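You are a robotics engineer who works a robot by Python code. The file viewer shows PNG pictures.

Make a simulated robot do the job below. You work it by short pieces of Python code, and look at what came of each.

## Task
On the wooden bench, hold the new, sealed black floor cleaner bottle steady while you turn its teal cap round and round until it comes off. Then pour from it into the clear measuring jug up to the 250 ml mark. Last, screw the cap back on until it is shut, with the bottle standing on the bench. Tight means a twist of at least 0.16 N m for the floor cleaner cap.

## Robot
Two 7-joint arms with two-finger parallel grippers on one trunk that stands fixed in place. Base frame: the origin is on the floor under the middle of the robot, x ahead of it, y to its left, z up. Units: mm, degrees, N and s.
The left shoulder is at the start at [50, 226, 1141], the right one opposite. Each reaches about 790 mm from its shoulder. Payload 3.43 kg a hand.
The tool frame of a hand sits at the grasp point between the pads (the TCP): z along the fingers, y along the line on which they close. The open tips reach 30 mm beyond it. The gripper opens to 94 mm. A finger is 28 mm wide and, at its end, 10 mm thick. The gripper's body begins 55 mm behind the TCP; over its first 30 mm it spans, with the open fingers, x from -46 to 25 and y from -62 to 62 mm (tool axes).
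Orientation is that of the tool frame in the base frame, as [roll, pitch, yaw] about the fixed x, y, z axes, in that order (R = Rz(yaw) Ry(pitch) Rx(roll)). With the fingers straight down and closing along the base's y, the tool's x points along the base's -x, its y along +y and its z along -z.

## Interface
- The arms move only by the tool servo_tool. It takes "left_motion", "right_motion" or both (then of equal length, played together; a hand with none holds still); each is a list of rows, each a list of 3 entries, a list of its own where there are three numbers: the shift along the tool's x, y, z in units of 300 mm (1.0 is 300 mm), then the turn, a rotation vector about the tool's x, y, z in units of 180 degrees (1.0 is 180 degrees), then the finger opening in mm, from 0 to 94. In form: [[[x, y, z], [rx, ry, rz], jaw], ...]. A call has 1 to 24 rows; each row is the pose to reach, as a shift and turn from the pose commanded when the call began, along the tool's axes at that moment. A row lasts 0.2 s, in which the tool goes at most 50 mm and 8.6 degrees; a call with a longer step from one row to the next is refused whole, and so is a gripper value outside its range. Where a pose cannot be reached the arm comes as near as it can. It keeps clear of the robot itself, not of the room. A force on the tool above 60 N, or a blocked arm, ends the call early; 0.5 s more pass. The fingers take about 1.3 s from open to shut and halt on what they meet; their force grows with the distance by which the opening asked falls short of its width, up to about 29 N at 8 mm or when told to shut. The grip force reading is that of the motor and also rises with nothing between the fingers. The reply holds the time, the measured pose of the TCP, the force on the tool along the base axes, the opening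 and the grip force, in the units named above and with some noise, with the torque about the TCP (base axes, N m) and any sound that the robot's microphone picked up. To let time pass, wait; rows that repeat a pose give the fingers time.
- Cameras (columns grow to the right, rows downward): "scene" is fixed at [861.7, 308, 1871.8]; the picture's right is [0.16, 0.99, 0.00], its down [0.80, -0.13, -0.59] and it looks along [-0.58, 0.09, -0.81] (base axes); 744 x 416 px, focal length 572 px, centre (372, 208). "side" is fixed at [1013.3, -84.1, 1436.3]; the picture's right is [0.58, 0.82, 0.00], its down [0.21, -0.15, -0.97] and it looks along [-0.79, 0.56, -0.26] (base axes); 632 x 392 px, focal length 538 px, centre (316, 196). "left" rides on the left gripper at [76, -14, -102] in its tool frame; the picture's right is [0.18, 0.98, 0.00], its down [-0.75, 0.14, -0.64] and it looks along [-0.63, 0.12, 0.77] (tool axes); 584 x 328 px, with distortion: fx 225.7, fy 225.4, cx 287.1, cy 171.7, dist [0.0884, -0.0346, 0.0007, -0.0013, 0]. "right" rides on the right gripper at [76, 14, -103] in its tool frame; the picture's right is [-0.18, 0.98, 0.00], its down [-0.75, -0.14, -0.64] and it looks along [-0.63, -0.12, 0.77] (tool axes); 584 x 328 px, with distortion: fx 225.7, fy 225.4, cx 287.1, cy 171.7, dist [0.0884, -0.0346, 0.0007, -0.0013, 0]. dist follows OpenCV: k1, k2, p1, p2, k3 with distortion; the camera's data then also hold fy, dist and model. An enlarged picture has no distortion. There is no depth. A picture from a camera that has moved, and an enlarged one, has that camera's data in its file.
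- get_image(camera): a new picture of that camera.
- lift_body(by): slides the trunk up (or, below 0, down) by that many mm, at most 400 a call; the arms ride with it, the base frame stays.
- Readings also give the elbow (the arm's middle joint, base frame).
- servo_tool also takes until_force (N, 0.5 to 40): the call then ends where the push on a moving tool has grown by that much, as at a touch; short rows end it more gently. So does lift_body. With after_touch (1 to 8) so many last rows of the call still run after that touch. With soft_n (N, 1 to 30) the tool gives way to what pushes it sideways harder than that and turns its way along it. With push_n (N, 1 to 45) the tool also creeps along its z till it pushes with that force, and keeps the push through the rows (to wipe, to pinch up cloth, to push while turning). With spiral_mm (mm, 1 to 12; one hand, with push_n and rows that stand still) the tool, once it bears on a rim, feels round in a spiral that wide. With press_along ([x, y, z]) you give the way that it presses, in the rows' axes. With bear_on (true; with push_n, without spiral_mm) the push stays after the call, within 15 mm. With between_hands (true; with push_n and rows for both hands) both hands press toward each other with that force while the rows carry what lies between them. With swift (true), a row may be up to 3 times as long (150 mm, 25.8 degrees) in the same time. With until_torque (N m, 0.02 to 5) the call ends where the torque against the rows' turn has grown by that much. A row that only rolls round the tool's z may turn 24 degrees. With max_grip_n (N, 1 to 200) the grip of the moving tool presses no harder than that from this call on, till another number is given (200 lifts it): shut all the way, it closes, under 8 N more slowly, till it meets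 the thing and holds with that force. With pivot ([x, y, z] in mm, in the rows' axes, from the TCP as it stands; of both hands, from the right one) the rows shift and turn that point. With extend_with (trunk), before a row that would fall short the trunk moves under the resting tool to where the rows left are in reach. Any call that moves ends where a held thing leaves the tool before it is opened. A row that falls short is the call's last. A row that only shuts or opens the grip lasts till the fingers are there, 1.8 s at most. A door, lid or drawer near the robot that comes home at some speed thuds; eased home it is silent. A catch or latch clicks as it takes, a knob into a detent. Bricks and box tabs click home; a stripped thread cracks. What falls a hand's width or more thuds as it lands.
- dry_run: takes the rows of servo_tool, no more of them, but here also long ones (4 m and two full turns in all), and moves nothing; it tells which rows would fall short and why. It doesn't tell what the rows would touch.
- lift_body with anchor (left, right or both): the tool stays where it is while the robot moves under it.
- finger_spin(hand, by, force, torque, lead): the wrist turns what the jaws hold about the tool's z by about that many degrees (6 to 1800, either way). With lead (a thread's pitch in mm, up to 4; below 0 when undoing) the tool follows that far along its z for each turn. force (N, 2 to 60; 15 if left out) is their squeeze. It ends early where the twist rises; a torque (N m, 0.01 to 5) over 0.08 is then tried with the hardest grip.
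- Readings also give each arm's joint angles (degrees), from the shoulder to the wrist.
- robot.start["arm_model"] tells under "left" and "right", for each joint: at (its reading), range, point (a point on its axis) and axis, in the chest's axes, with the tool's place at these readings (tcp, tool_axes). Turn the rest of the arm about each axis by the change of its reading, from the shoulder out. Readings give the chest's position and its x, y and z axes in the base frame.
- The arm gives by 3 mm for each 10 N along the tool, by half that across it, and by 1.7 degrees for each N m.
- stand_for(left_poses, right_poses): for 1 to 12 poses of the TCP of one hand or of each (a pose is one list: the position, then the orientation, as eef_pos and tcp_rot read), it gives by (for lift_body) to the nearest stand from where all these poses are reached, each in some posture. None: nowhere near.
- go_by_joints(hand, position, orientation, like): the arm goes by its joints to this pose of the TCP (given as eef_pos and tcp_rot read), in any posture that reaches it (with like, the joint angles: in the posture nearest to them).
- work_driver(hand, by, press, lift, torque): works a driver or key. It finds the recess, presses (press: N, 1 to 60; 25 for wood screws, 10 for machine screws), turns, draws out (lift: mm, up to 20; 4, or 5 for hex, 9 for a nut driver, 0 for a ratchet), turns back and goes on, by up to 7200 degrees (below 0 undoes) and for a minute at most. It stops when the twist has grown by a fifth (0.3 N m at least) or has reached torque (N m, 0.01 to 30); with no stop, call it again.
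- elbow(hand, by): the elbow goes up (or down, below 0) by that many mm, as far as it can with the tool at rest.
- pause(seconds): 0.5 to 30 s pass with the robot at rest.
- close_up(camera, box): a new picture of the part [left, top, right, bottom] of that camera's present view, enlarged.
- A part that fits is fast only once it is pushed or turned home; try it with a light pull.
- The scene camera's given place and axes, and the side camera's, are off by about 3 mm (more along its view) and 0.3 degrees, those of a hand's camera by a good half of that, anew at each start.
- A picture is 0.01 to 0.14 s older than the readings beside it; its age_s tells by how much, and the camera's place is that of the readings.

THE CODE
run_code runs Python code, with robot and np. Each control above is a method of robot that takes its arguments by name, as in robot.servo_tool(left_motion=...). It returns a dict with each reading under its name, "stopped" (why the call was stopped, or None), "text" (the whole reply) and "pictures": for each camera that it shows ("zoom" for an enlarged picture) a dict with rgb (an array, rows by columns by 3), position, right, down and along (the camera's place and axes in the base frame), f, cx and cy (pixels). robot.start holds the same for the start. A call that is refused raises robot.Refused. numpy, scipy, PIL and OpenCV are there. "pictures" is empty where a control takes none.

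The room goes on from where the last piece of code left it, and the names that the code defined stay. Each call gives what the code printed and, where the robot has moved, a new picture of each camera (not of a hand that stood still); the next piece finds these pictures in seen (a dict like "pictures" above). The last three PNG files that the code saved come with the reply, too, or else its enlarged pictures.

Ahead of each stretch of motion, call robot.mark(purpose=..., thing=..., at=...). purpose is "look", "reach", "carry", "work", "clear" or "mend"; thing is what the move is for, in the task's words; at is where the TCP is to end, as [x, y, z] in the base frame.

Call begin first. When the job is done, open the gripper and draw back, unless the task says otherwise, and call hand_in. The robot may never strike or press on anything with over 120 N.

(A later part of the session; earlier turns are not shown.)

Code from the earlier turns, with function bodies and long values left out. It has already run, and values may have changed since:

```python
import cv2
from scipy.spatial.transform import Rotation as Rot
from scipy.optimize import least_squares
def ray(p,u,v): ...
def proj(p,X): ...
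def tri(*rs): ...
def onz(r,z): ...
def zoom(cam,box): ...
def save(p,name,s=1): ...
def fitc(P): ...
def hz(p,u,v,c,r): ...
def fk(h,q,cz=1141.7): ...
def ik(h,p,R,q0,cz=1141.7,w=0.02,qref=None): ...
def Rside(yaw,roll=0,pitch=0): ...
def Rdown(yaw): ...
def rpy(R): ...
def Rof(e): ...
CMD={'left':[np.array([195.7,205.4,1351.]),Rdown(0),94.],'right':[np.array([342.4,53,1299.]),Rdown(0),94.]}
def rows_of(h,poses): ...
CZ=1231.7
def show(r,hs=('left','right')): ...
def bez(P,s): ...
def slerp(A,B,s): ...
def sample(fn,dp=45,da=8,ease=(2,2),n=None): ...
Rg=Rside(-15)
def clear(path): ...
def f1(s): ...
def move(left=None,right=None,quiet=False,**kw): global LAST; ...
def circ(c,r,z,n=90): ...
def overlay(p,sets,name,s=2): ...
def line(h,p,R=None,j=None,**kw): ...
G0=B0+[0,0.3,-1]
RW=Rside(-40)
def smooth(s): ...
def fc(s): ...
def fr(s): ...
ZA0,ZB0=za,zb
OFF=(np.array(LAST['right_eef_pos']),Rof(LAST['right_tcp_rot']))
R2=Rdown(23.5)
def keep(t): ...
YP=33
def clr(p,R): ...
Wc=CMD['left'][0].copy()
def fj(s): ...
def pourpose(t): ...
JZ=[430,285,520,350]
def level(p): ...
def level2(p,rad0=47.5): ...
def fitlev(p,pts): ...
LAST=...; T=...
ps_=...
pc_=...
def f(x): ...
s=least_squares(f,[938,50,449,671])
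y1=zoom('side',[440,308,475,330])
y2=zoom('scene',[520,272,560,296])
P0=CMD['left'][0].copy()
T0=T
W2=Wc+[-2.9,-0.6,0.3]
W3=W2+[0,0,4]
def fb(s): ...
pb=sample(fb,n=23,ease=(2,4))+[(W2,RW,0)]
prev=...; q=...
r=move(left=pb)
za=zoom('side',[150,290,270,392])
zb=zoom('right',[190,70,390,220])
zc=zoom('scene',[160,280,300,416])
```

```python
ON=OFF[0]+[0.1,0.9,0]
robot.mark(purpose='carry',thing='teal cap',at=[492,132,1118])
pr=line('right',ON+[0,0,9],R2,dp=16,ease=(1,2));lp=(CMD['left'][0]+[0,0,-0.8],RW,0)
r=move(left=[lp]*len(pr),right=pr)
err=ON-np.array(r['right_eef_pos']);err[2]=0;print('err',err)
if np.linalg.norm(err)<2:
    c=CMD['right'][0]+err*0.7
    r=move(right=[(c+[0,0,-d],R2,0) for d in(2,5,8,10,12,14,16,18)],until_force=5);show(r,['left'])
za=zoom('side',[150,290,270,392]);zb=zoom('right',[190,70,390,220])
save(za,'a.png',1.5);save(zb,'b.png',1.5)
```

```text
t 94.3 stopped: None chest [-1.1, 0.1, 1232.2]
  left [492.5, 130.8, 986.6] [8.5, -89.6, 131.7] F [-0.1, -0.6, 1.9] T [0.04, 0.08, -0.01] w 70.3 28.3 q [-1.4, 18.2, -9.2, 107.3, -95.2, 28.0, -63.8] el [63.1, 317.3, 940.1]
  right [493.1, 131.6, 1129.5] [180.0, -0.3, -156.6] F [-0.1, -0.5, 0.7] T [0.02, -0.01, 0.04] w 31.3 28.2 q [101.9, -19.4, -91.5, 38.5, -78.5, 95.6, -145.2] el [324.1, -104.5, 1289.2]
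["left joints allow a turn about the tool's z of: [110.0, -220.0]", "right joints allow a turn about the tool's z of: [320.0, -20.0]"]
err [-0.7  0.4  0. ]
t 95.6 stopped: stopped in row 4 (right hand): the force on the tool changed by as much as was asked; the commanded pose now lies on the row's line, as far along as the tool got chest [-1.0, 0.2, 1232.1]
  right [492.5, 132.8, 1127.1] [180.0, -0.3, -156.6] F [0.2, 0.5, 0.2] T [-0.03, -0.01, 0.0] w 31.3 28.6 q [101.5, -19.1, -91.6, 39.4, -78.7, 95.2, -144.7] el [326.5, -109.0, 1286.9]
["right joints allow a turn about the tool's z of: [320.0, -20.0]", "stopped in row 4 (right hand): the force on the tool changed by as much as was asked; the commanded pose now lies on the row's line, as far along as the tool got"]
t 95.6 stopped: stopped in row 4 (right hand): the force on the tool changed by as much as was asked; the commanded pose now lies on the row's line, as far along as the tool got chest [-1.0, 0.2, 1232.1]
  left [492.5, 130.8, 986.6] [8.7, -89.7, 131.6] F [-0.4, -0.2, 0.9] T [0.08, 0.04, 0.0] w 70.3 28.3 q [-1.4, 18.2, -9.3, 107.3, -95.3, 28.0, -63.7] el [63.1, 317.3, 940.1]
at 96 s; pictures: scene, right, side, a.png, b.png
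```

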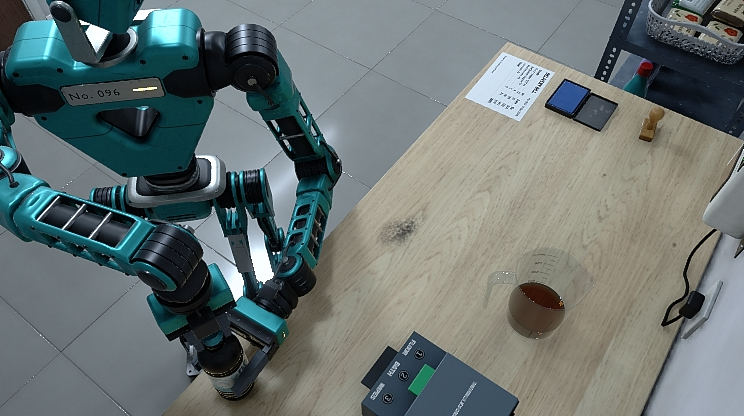

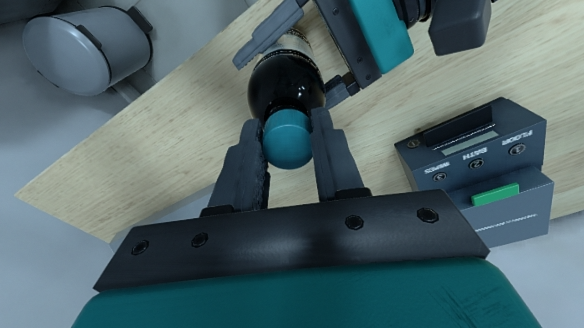

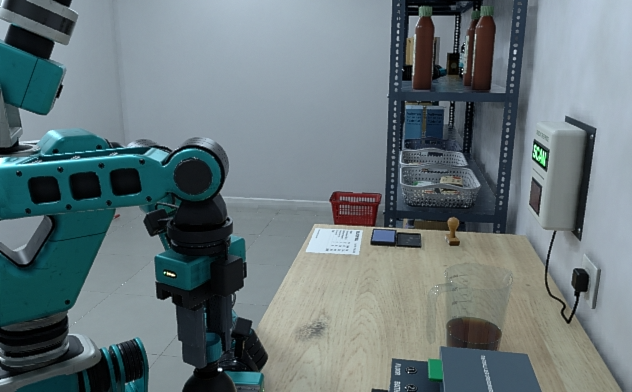

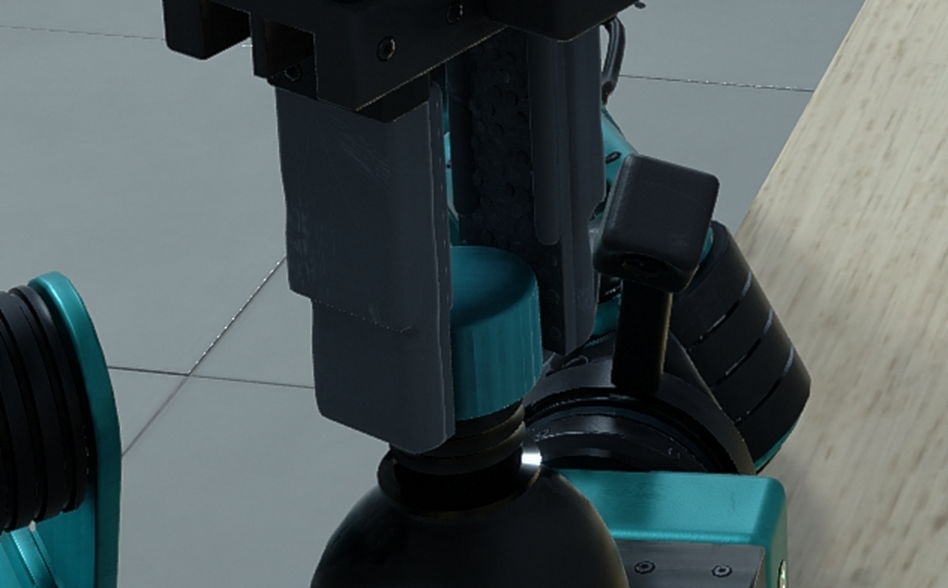

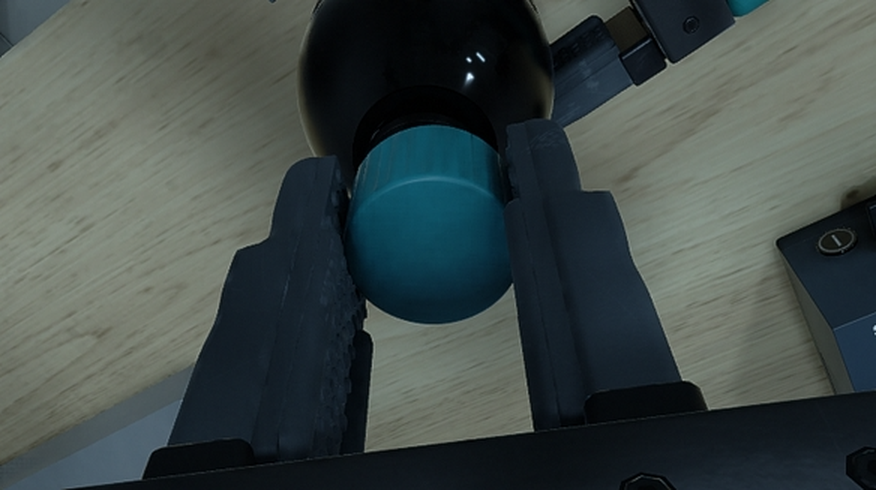

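```python
c=CMD['right'][0]+[-0.3,-1.5,0];R2m=CMD['right'][1]
r=move(right=[(c+[0,0,-d],R2m,0) for d in(-0.5,0,2,4,6,8,10,12,14)],until_force=6);show(r,['left'])
za=zoom('side',[150,290,270,392]);zb=zoom('right',[190,70,390,220])
save(za,'a.png',1.5);save(zb,'b.png',1.5)
```

```text
t 97.7 stopped: None chest [-1.2, 0.2, 1232.2]
  right [492.6, 130.1, 1114.4] [-179.7, -0.1, -156.5] F [1.3, 0.9, 3.0] T [-0.14, -0.08, 0.02] w 31.3 28.6 q [100.4, -18.1, -92.3, 41.5, -79.4, 94.1, -143.7] el [327.1, -112.3, 1281.9]
["right joints allow a turn about the tool's z of: [320.0, -20.0]"]
t 97.7 stopped: None chest [-1.2, 0.2, 1232.2]
  left [492.3, 130.2, 986.9] [-32.9, -89.5, 173.2] F [-1.8, -1.1, 1.3] T [0.11, -0.1, -0.06] w 70.3 28.0 q [-1.5, 18.1, -9.2, 107.3, -94.9, 28.0, -64.5] el [63.5, 320.5, 944.2]
at 98 s; pictures: scene, right, left, side, a.png, b.png
```

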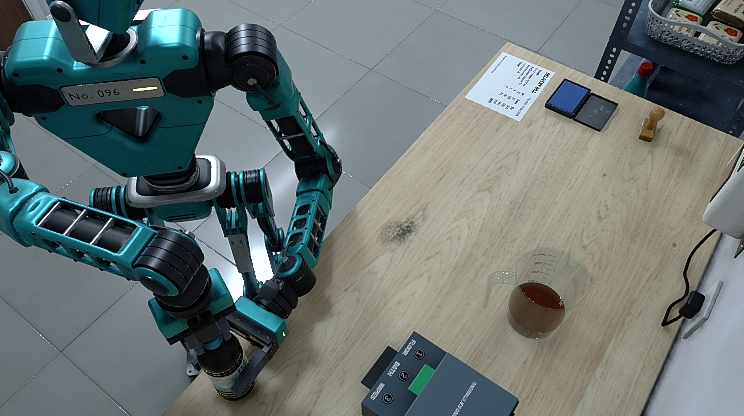

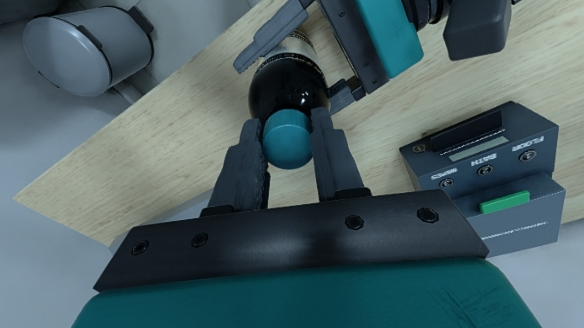

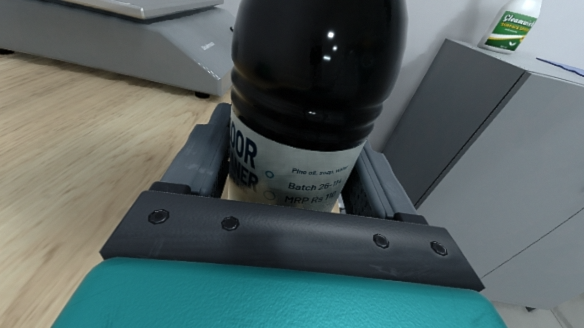

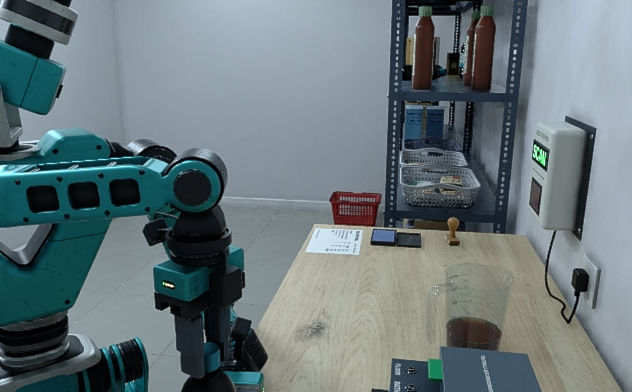

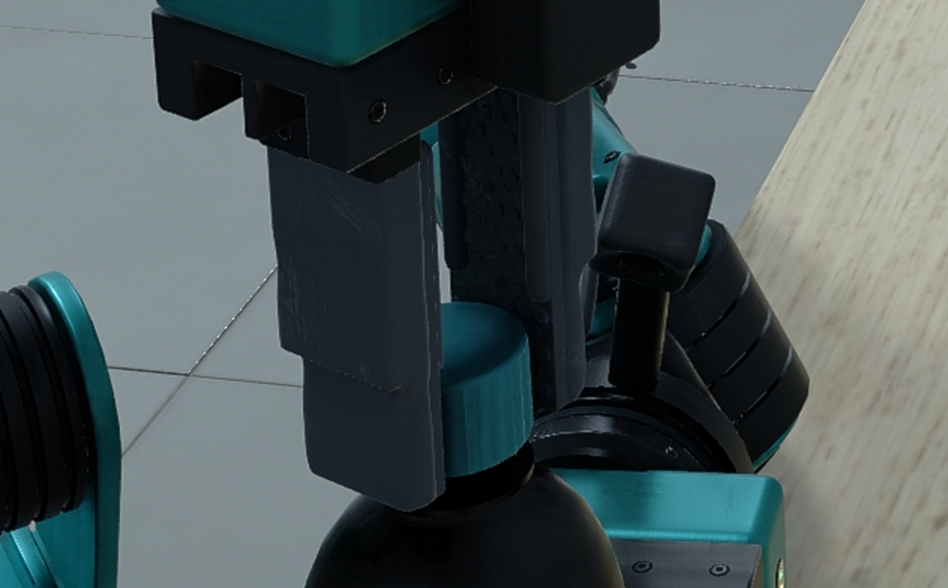

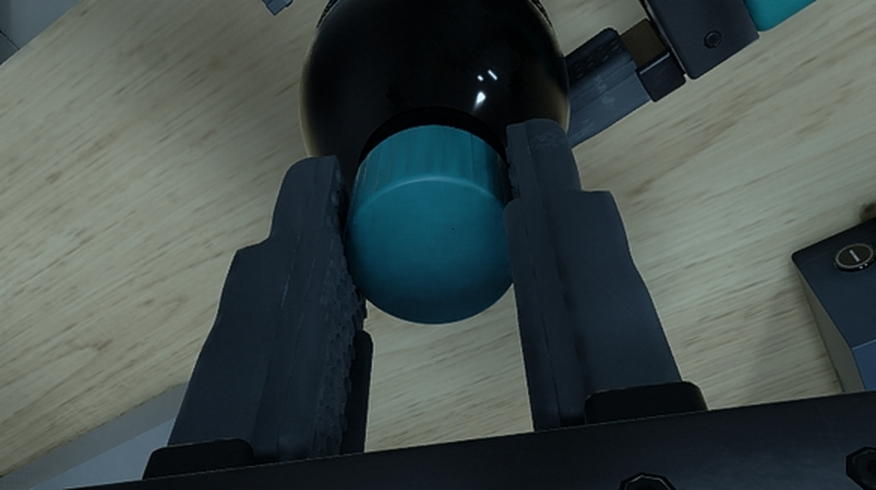

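```python
robot.mark(purpose='work',thing='teal cap',at=[492,131,1109])
angs=[8,24,44,66,88,110,132,154,176,194,204]
rows=[[[0,0,(0.5+4*a/360)/300],[0,0,a/180],0] for a in angs]
d=robot.dry_run(right_motion=rows);print(d['text'])
if 'every row' in d['text']:
    r=robot.servo_tool(right_motion=rows,until_torque=0.3);LAST=r;print(r['text'])
za=zoom('side',[150,290,270,392]);zb=zoom('right',[190,70,390,220])
save(za,'a.png',1.5);save(zb,'b.png',1.5)
```

```text
every row is in reach
clock: 100.3
left_eef_pos: [492.8, 130.5, 986.6]
left_tcp_rot: [54.7, -89.5, 85.5]
left_contact_force: [1.4, -0.1, 0.1]
left_torque: [-0.06, 0.15, -0.01]
left_grip_width: 70.3
left_gripper_force: 28.2
left_joint angles: [-1.4, 18.2, -9.2, 107.2, -95.2, 28.1, -63.5]
left_elbow: [66.3, 318.1, 943.3]
right_eef_pos: [492.7, 131.1, 1113.8]
right_tcp_rot: [-179.7, -0.4, -0.3]
right_contact_force: [0.6, -0.4, 4.0]
right_torque: [0.12, -0.24, 0.01]
right_grip_width: 31.3
right_gripper_force: 28.4
right_joint angles: [103.4, -17.9, -99.5, 42.7, -71.6, 89.9, 59.8]
right_elbow: [324.5, -116.6, 1291.4]
right joints allow a turn about the tool's z of: [110.0, -230.0]
trunk travel left (down, up): [-259.0, 7.0]
chest position: [-1.1, 0.1, 1232.1]
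chest axes: [[1.0, 0.0, 0.0002], [0.0, 1.0, 0.0001], [-0.0002, -0.0001, 1.0]]
at 100 s; pictures: scene, right, left, side, a.png, b.png
```

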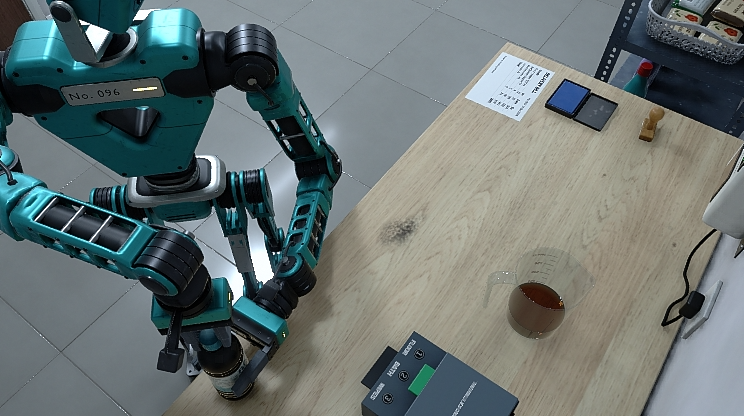

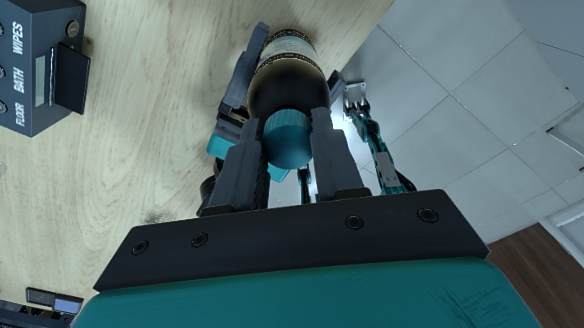

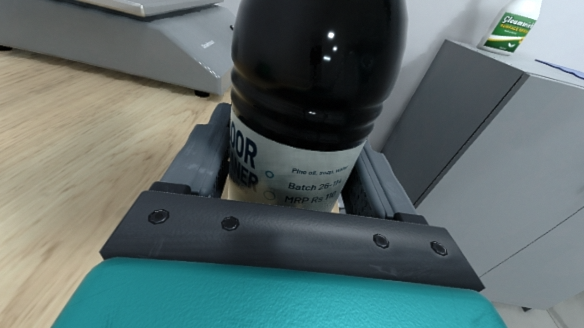

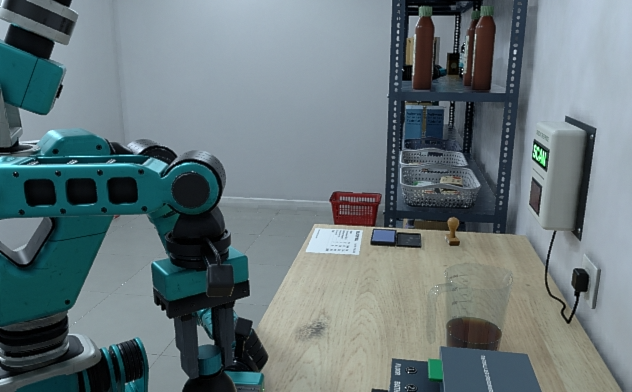

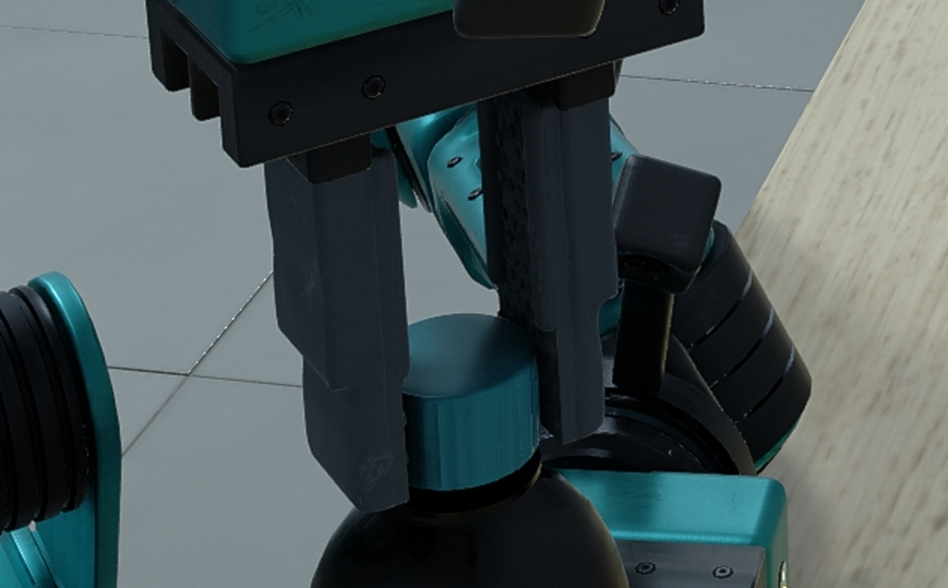

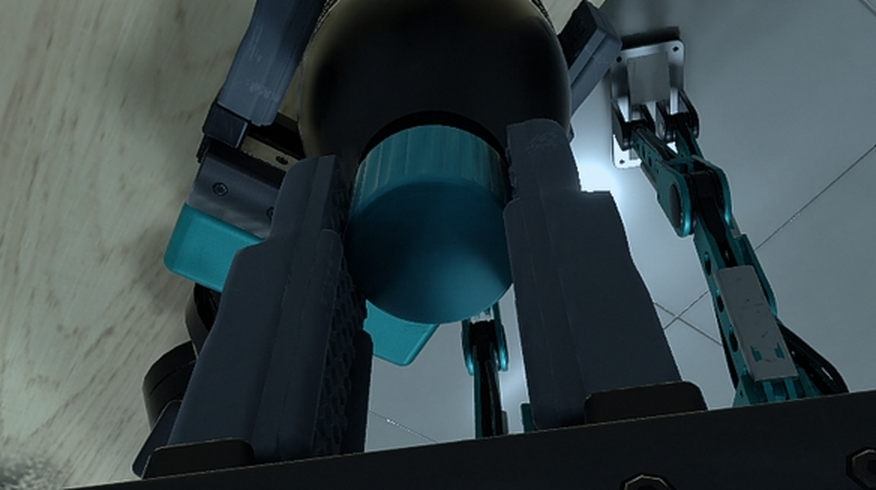

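```python
r=robot.finger_spin(hand='right',by=540,force=25,torque=0.3,lead=1.5);LAST=r;print(r['text'])
za=zoom('side',[150,290,270,392]);zb=zoom('right',[190,70,390,220])
save(za,'a.png',1.5);save(zb,'b.png',1.5)
```

```text
clock: 121.2
left_eef_pos: [494.0, 130.1, 985.3]
left_tcp_rot: [11.6, -89.6, 128.8]
left_contact_force: [-0.1, -0.4, -0.8]
left_mean force: [-0.42, -0.41, -1.82]
left_torque: [0.0, 0.03, 0.0]
left_grip_width: 70.3
left_gripper_force: 28.5
left_joint angles: [-1.4, 18.1, -9.2, 107.2, -94.9, 28.0, -64.1]
left_elbow: [62.7, 317.6, 944.9]
right_eef_pos: [493.8, 131.5, 1109.2]
right_tcp_rot: [179.7, 0.1, 63.0]
right_contact_force: [-0.6, -0.2, -0.4]
right_mean force: [0.06, 0.19, 0.05]
right_torque: [-0.04, 0.01, -0.01]
right_grip_width: 48.2
right_gripper_force: 0.1
right_joint angles: [100.8, -17.7, -94.5, 42.5, -77.6, 92.4, -3.0]
right_elbow: [330.9, -113.7, 1282.4]
trunk travel left (down, up): [-259.0, 7.0]
chest position: [-0.8, 0.2, 1232.1]
chest axes: [[1.0, 0.0, -0.0001], [0.0, 1.0, 0.0], [0.0001, 0.0, 1.0]]
fingers rolled: 234.0
strokes: 5
stopped: the twist at the wrist rose to the torque asked for
at 121 s; pictures: scene, right, left, side, a.png, b.png
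```

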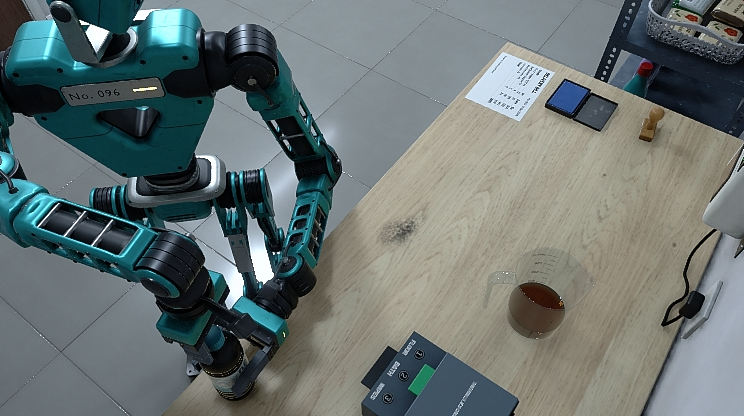

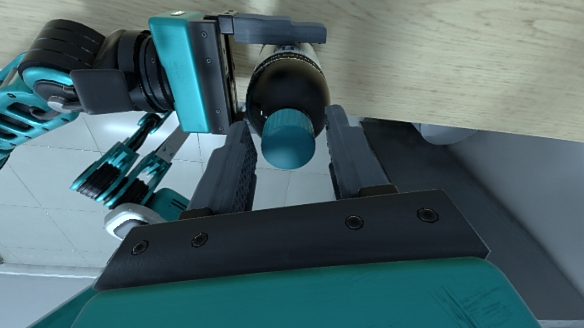

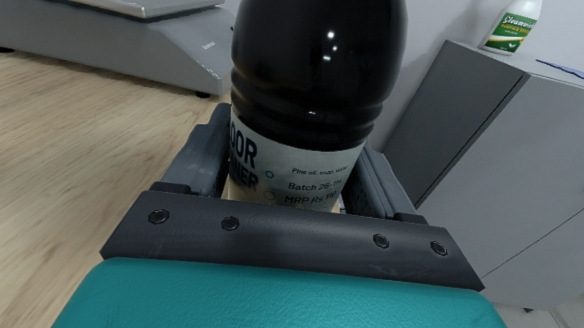

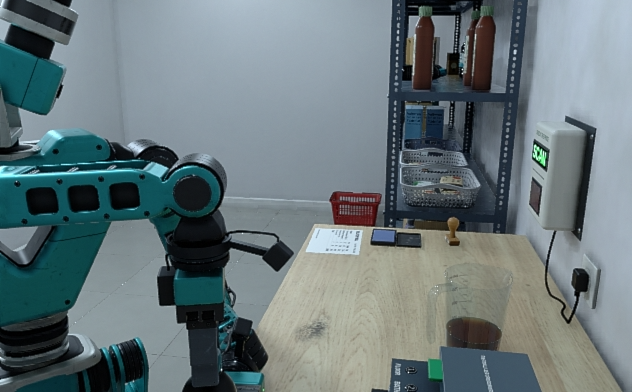

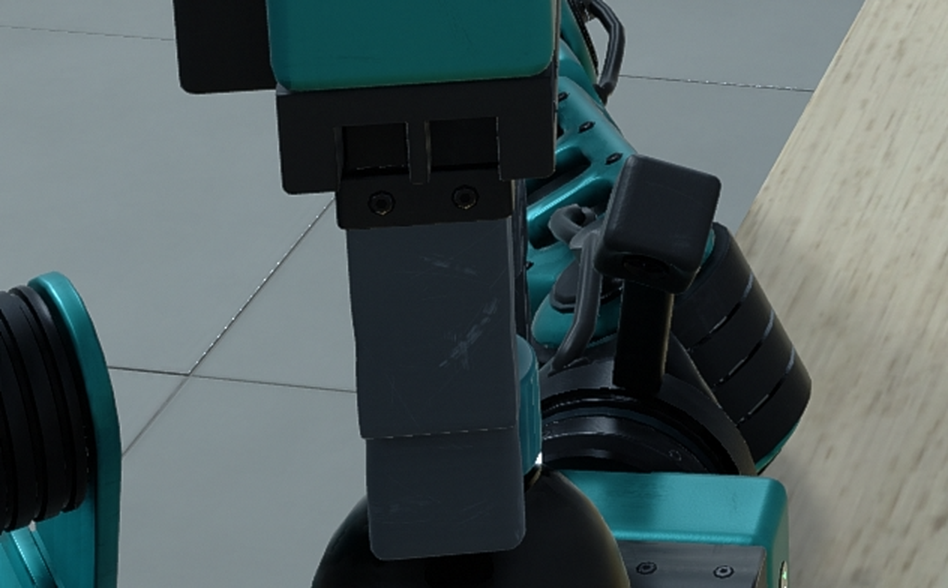

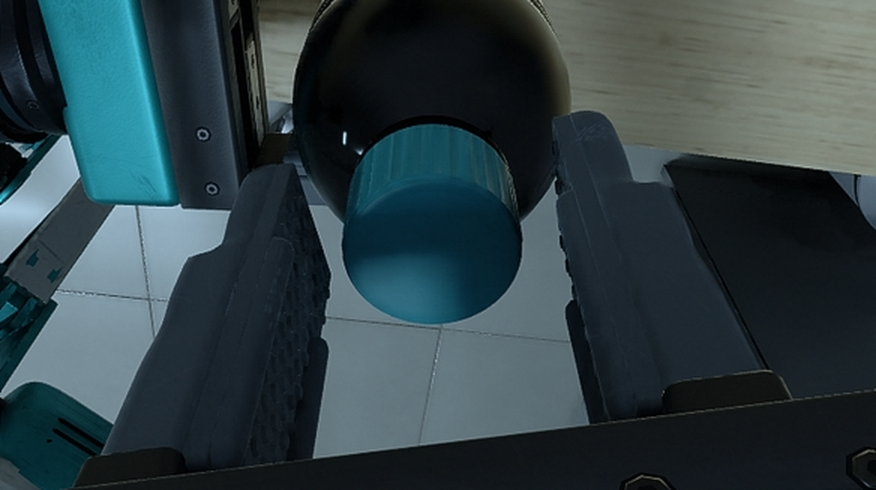

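```python
def capfit(p):
    a=cv2.GaussianBlur(np.asarray(p['rgb']).astype(np.float32),(3,3),0)
    m=((a[...,2]-a[...,0]>22)&(a[...,0]<0.62*a[...,2])).astype(np.uint8)
    m=cv2.morphologyEx(m,cv2.MORPH_OPEN,np.ones((5,5),np.uint8))
    n,lab=cv2.connectedComponents(m);m=(lab==lab[160,290]).astype(np.uint8)
    c=max(cv2.findContours(m,cv2.RETR_EXTERNAL,cv2.CHAIN_APPROX_NONE)[0],key=len)[:,0].astype(float)
    D=np.stack([np.cos(np.linspace(0,6.283,48,endpoint=False)),np.sin(np.linspace(0,6.283,48,endpoint=False))],1)
    h=(c@D.T).max(0)+.5
    def f(x):
        X=np.vstack([circ(x,16.2,x[2]-.5),circ(x,16.3,x[2]-20.2)]);return (proj(p,X)@D.T).max(0)-h
    s=least_squares(f,[492,131,1100],loss='soft_l1');return s.x,round(float(s.fun.std()),2)
for n,p in(('first',ZB0),('now',zb)):
    x,e=capfit(p);print(n,x,e,'camera above cap top',round(p['position'][2]-x[2],1))
a=zoom('scene',[185,320,245,365]);b=zoom('side',[180,345,240,392]);c=zoom('right',[250,90,330,140])
for p,n in((a,'a.png'),(b,'b.png'),(c,'c.png')): save(255*(np.asarray(p['rgb'])/255.)**.55,n,1.5)
```

```text
first [ 493.3  132.3 1101.3] 0.53 camera above cap top 111.9
now [ 494.2  131.8 1100.8] 0.62 camera above cap top 111.2
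at 121 s; pictures: a.png, b.png, c.png
```

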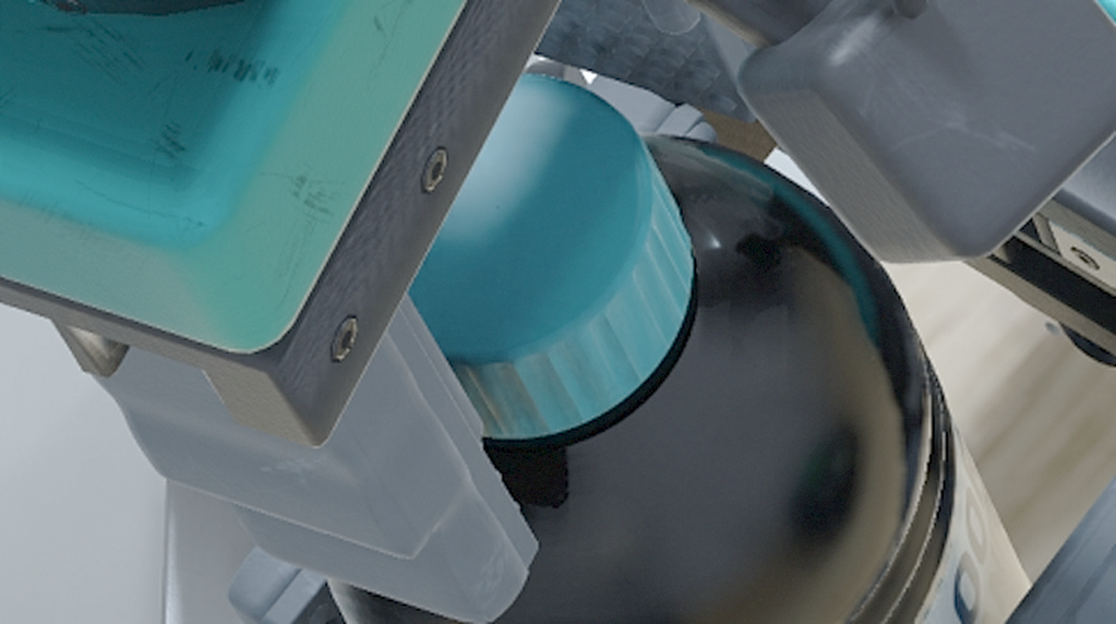

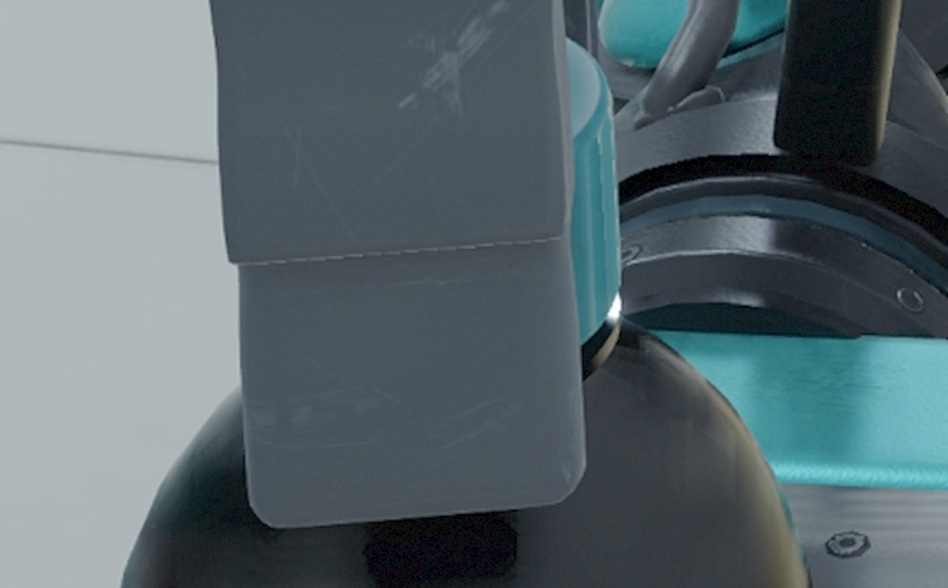

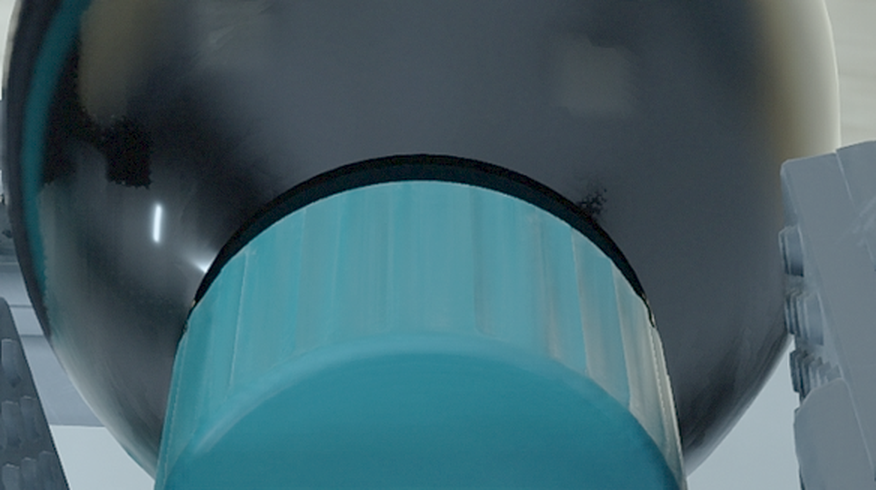

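```python
CMD['right']=[np.array(LAST['right_eef_pos']),Rof(LAST['right_tcp_rot']),48]
a0,Ra,_=CMD['right'];l0=CMD['left'][0].copy();G1=G0+[-2.9,-0.6,-1.5]
def fl(s): return bez([l0,l0+[0,0,42],G1+[0,0,42],G1+[0,0,4]],s),slerp(RW,Rg,smooth(s)),0
pl=[(l0,RW,0)]*3+sample(fl,38,6,(3,4))+[(G1+[0,0,1],Rg,0),(G1,Rg,0)]
def fr2(s): return bez([a0,a0+[0,0,70],a0+[0,0,130],[410,20,1260]],s),Ra,60
pr=sample(fr2,36,6,(2,3));pr=pr+[pr[-1]]*(len(pl)-len(pr));print(len(pl),np.array([p[0] for p in pr[:6]]))
d=robot.dry_run(left_motion=rows_of('left',pl),right_motion=rows_of('right',pr));print(d['text'])
if 'every row' in d['text']:
    robot.mark(purpose='carry',thing='floor cleaner bottle',at=[276,443,985])
    r=move(left=pl,right=pr);print(Rof(r['left_tcp_rot'])*100)
    save(zoom('side',[285,235,350,290]),'a.png',1.5);save(zoom('side',[260,230,380,365]),'b.png',1.5)
```

```text
19 [[ 493.8  131.5 1119.7]
 [ 493.5  131.1 1140.6]
 [ 491.1  128.  1171.7]
 [ 484.2  118.7 1200.7]
 [ 471.6  102.  1223.9]
 [ 455.4   80.5 1239.9]]
every row is in reach
t 125.1 stopped: None chest [-0.9, 0.2, 1232.5]
  left [276.6, 442.5, 986.0] [20.4, -89.7, 144.6] F [1.2, 0.4, 2.7] T [-0.05, -0.01, 0.0] w 70.3 28.4 q [-40.7, 11.5, 49.8, 112.6, -53.2, 52.7, -89.9] el [-132.8, 300.4, 1002.5]
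  right [408.6, 19.6, 1261.0] [179.7, 0.1, 63.0] F [-0.2, 0.6, 0.0] T [0.0, 0.03, 0.0] w 60.3 0.0 q [118.8, 8.4, -86.3, 79.1, -63.2, 102.5, 11.5] el [315.2, -249.8, 1378.5]
["left joints allow a turn about the tool's z of: [90.0, -310.0]", "right joints allow a turn about the tool's z of: [200.0, -180.0]"]
[[ -0.4 -25.9  96.6]
 [  0.3 -96.6 -25.9]
 [100.    0.2   0.5]]
at 125 s; pictures: scene, right, left, side, a.png, b.png
```

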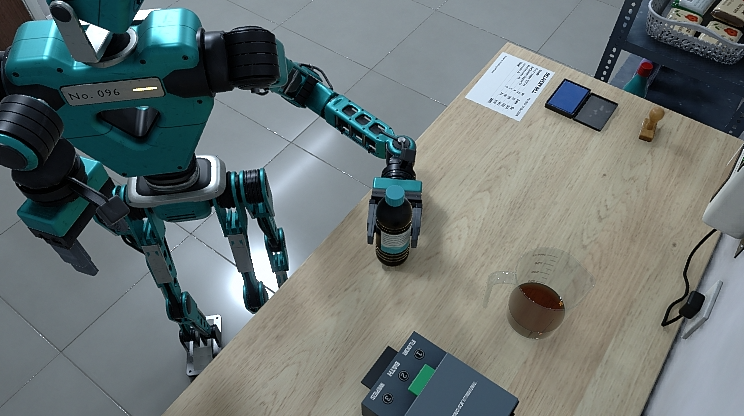

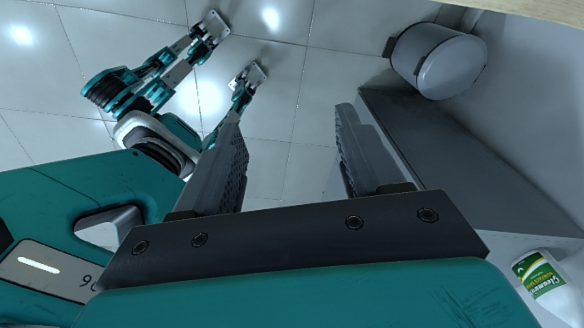

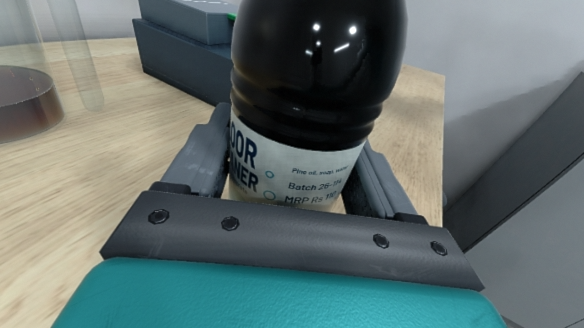

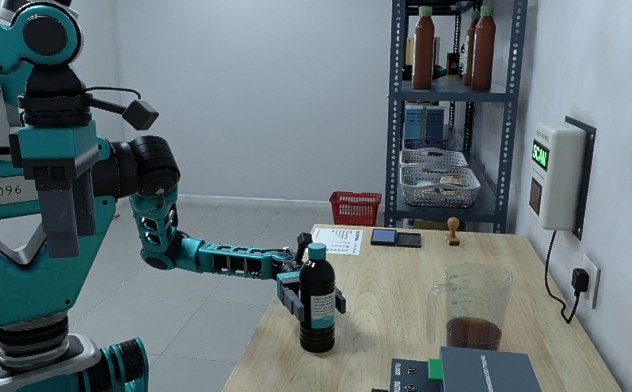

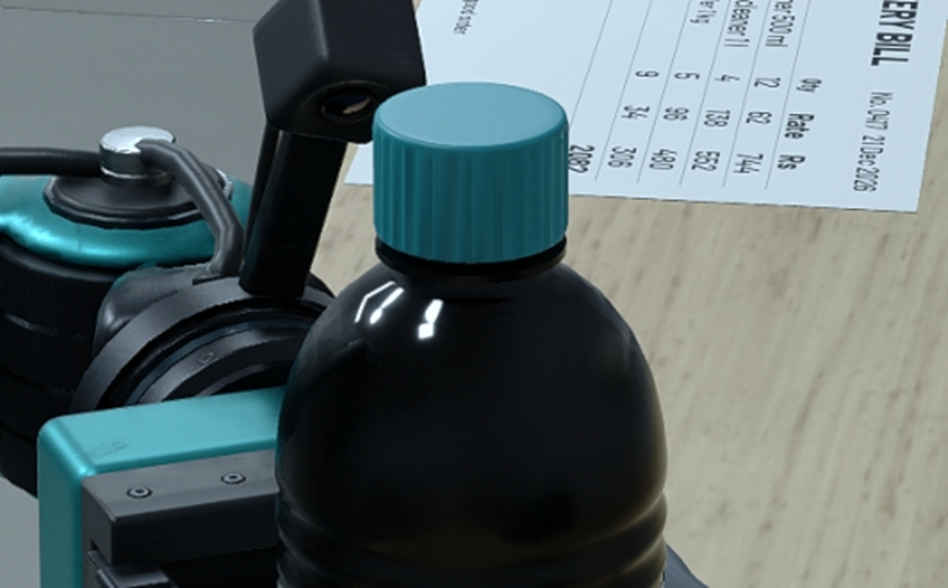

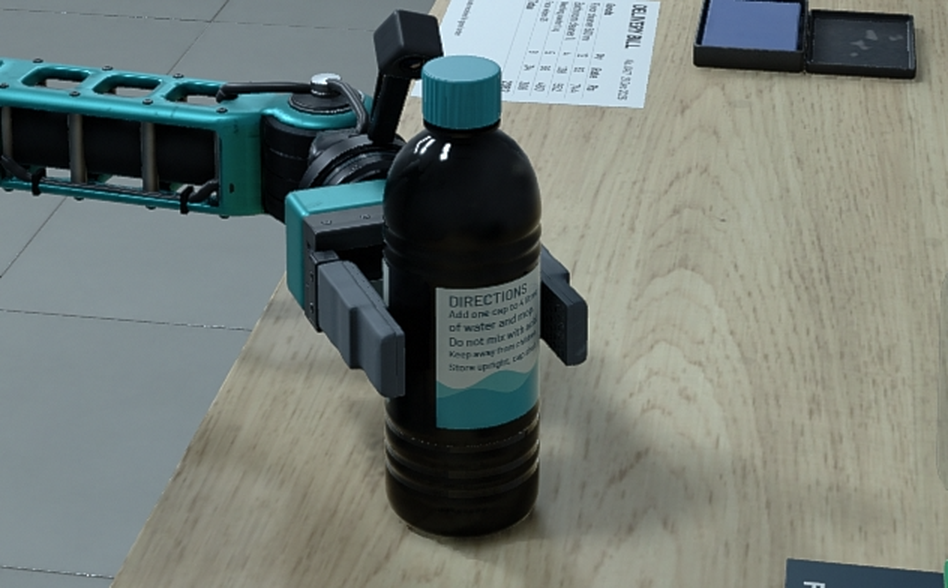

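```python
l0=CMD['left'][0].copy();end=l0-Rg[:,2]*135+[0,15,70]
ps=[(l0,Rg,94)]+sample(lambda s:(bez([l0,l0-Rg[:,2]*90+[0,0,5],end],s),Rg,94),36,6,(2,2))
d=robot.dry_run(left_motion=rows_of('left',ps));print(d['text'])
if 'every row' in d['text']:
    robot.mark(purpose='clear',thing='floor cleaner bottle',at=[float(round(v)) for v in end])
    r=move(left=ps)
    save(zoom('side',[280,230,540,365]),'a.png',1.5);save(zoom('scene',[340,170,640,370]),'b.png',1.5)
    uv=proj(robot.get_image(camera='left')['pictures']['left'],[449,672,935])[0];print(uv)
    save(zoom('left',[max(0,uv[0]-70),max(0,uv[1]-40),uv[0]+70,uv[1]+40]),'c.png',1.8)
```

```text
every row is in reach
t 128.0 stopped: None chest [0.8, 0.1, 1233.3]
  left [143.5, 492.9, 1053.2] [54.8, -89.8, 110.3] F [-0.5, 0.0, 0.1] T [0.01, -0.01, -0.05] w 94.0 0.2 q [-50.8, 6.8, 74.4, 110.5, -41.1, 74.0, -84.4] el [-178.5, 281.8, 1041.2]
["left joints allow a turn about the tool's z of: [110.0, -270.0]"]
[113.3 100. ]
at 128 s; pictures: scene, left, side, a.png, b.png, c.png
```

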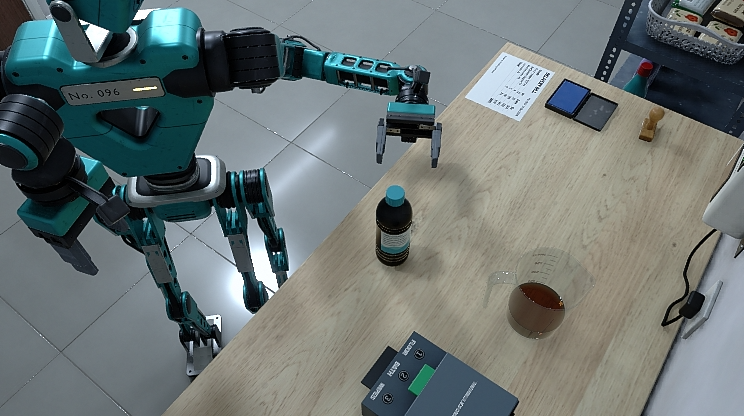

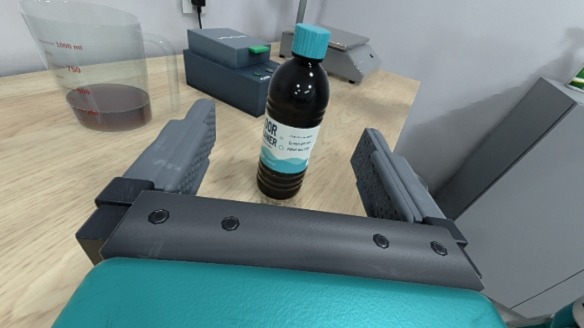

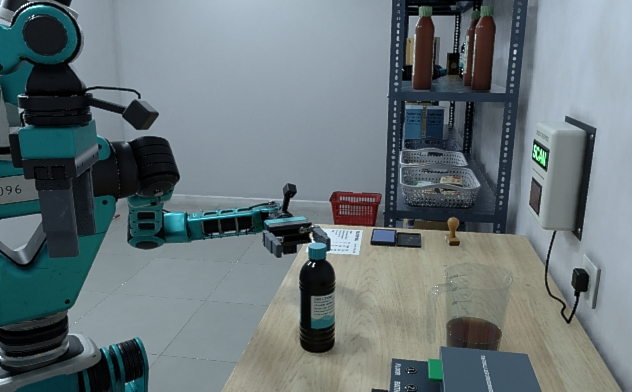

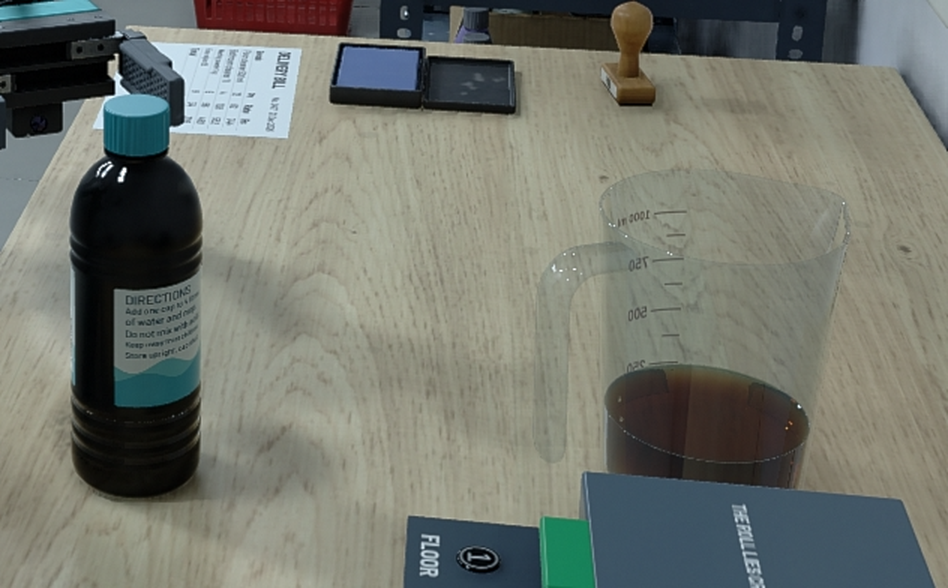

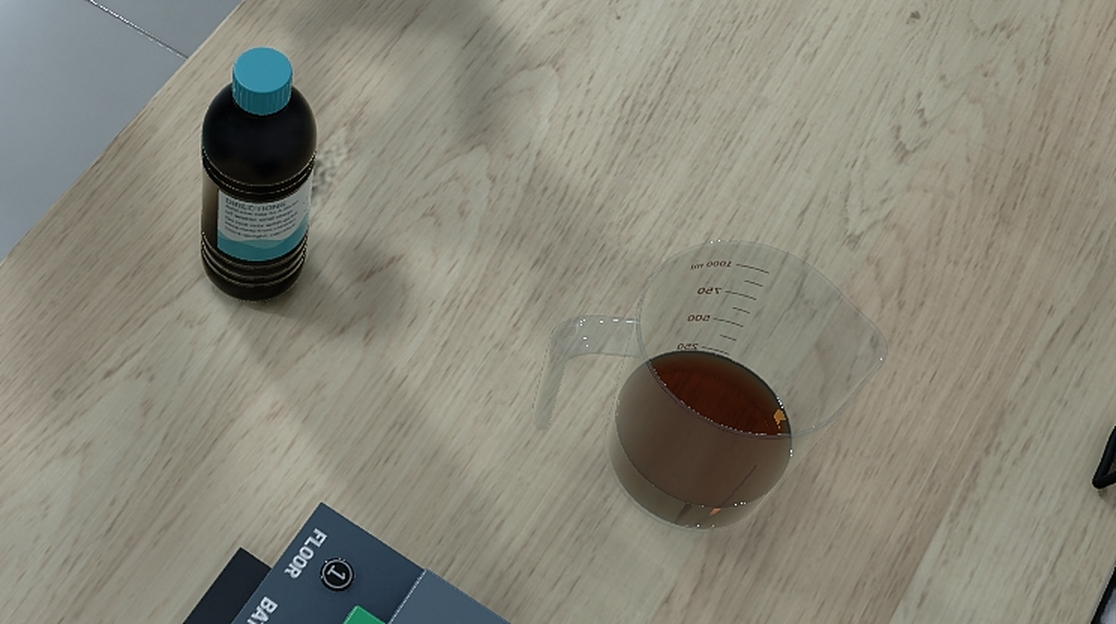

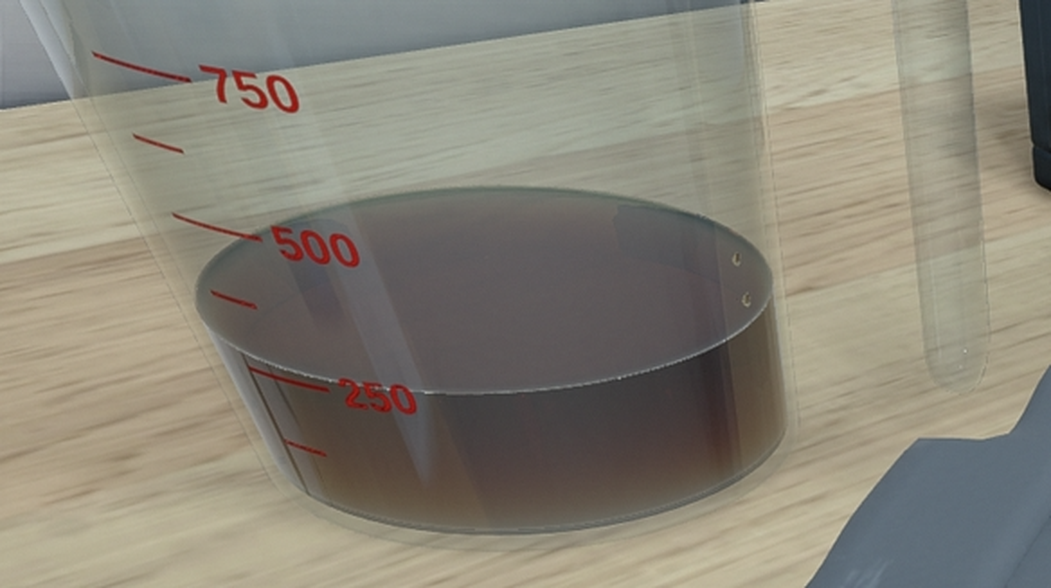

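Request:
hand_in()

```text
Handed in.
```

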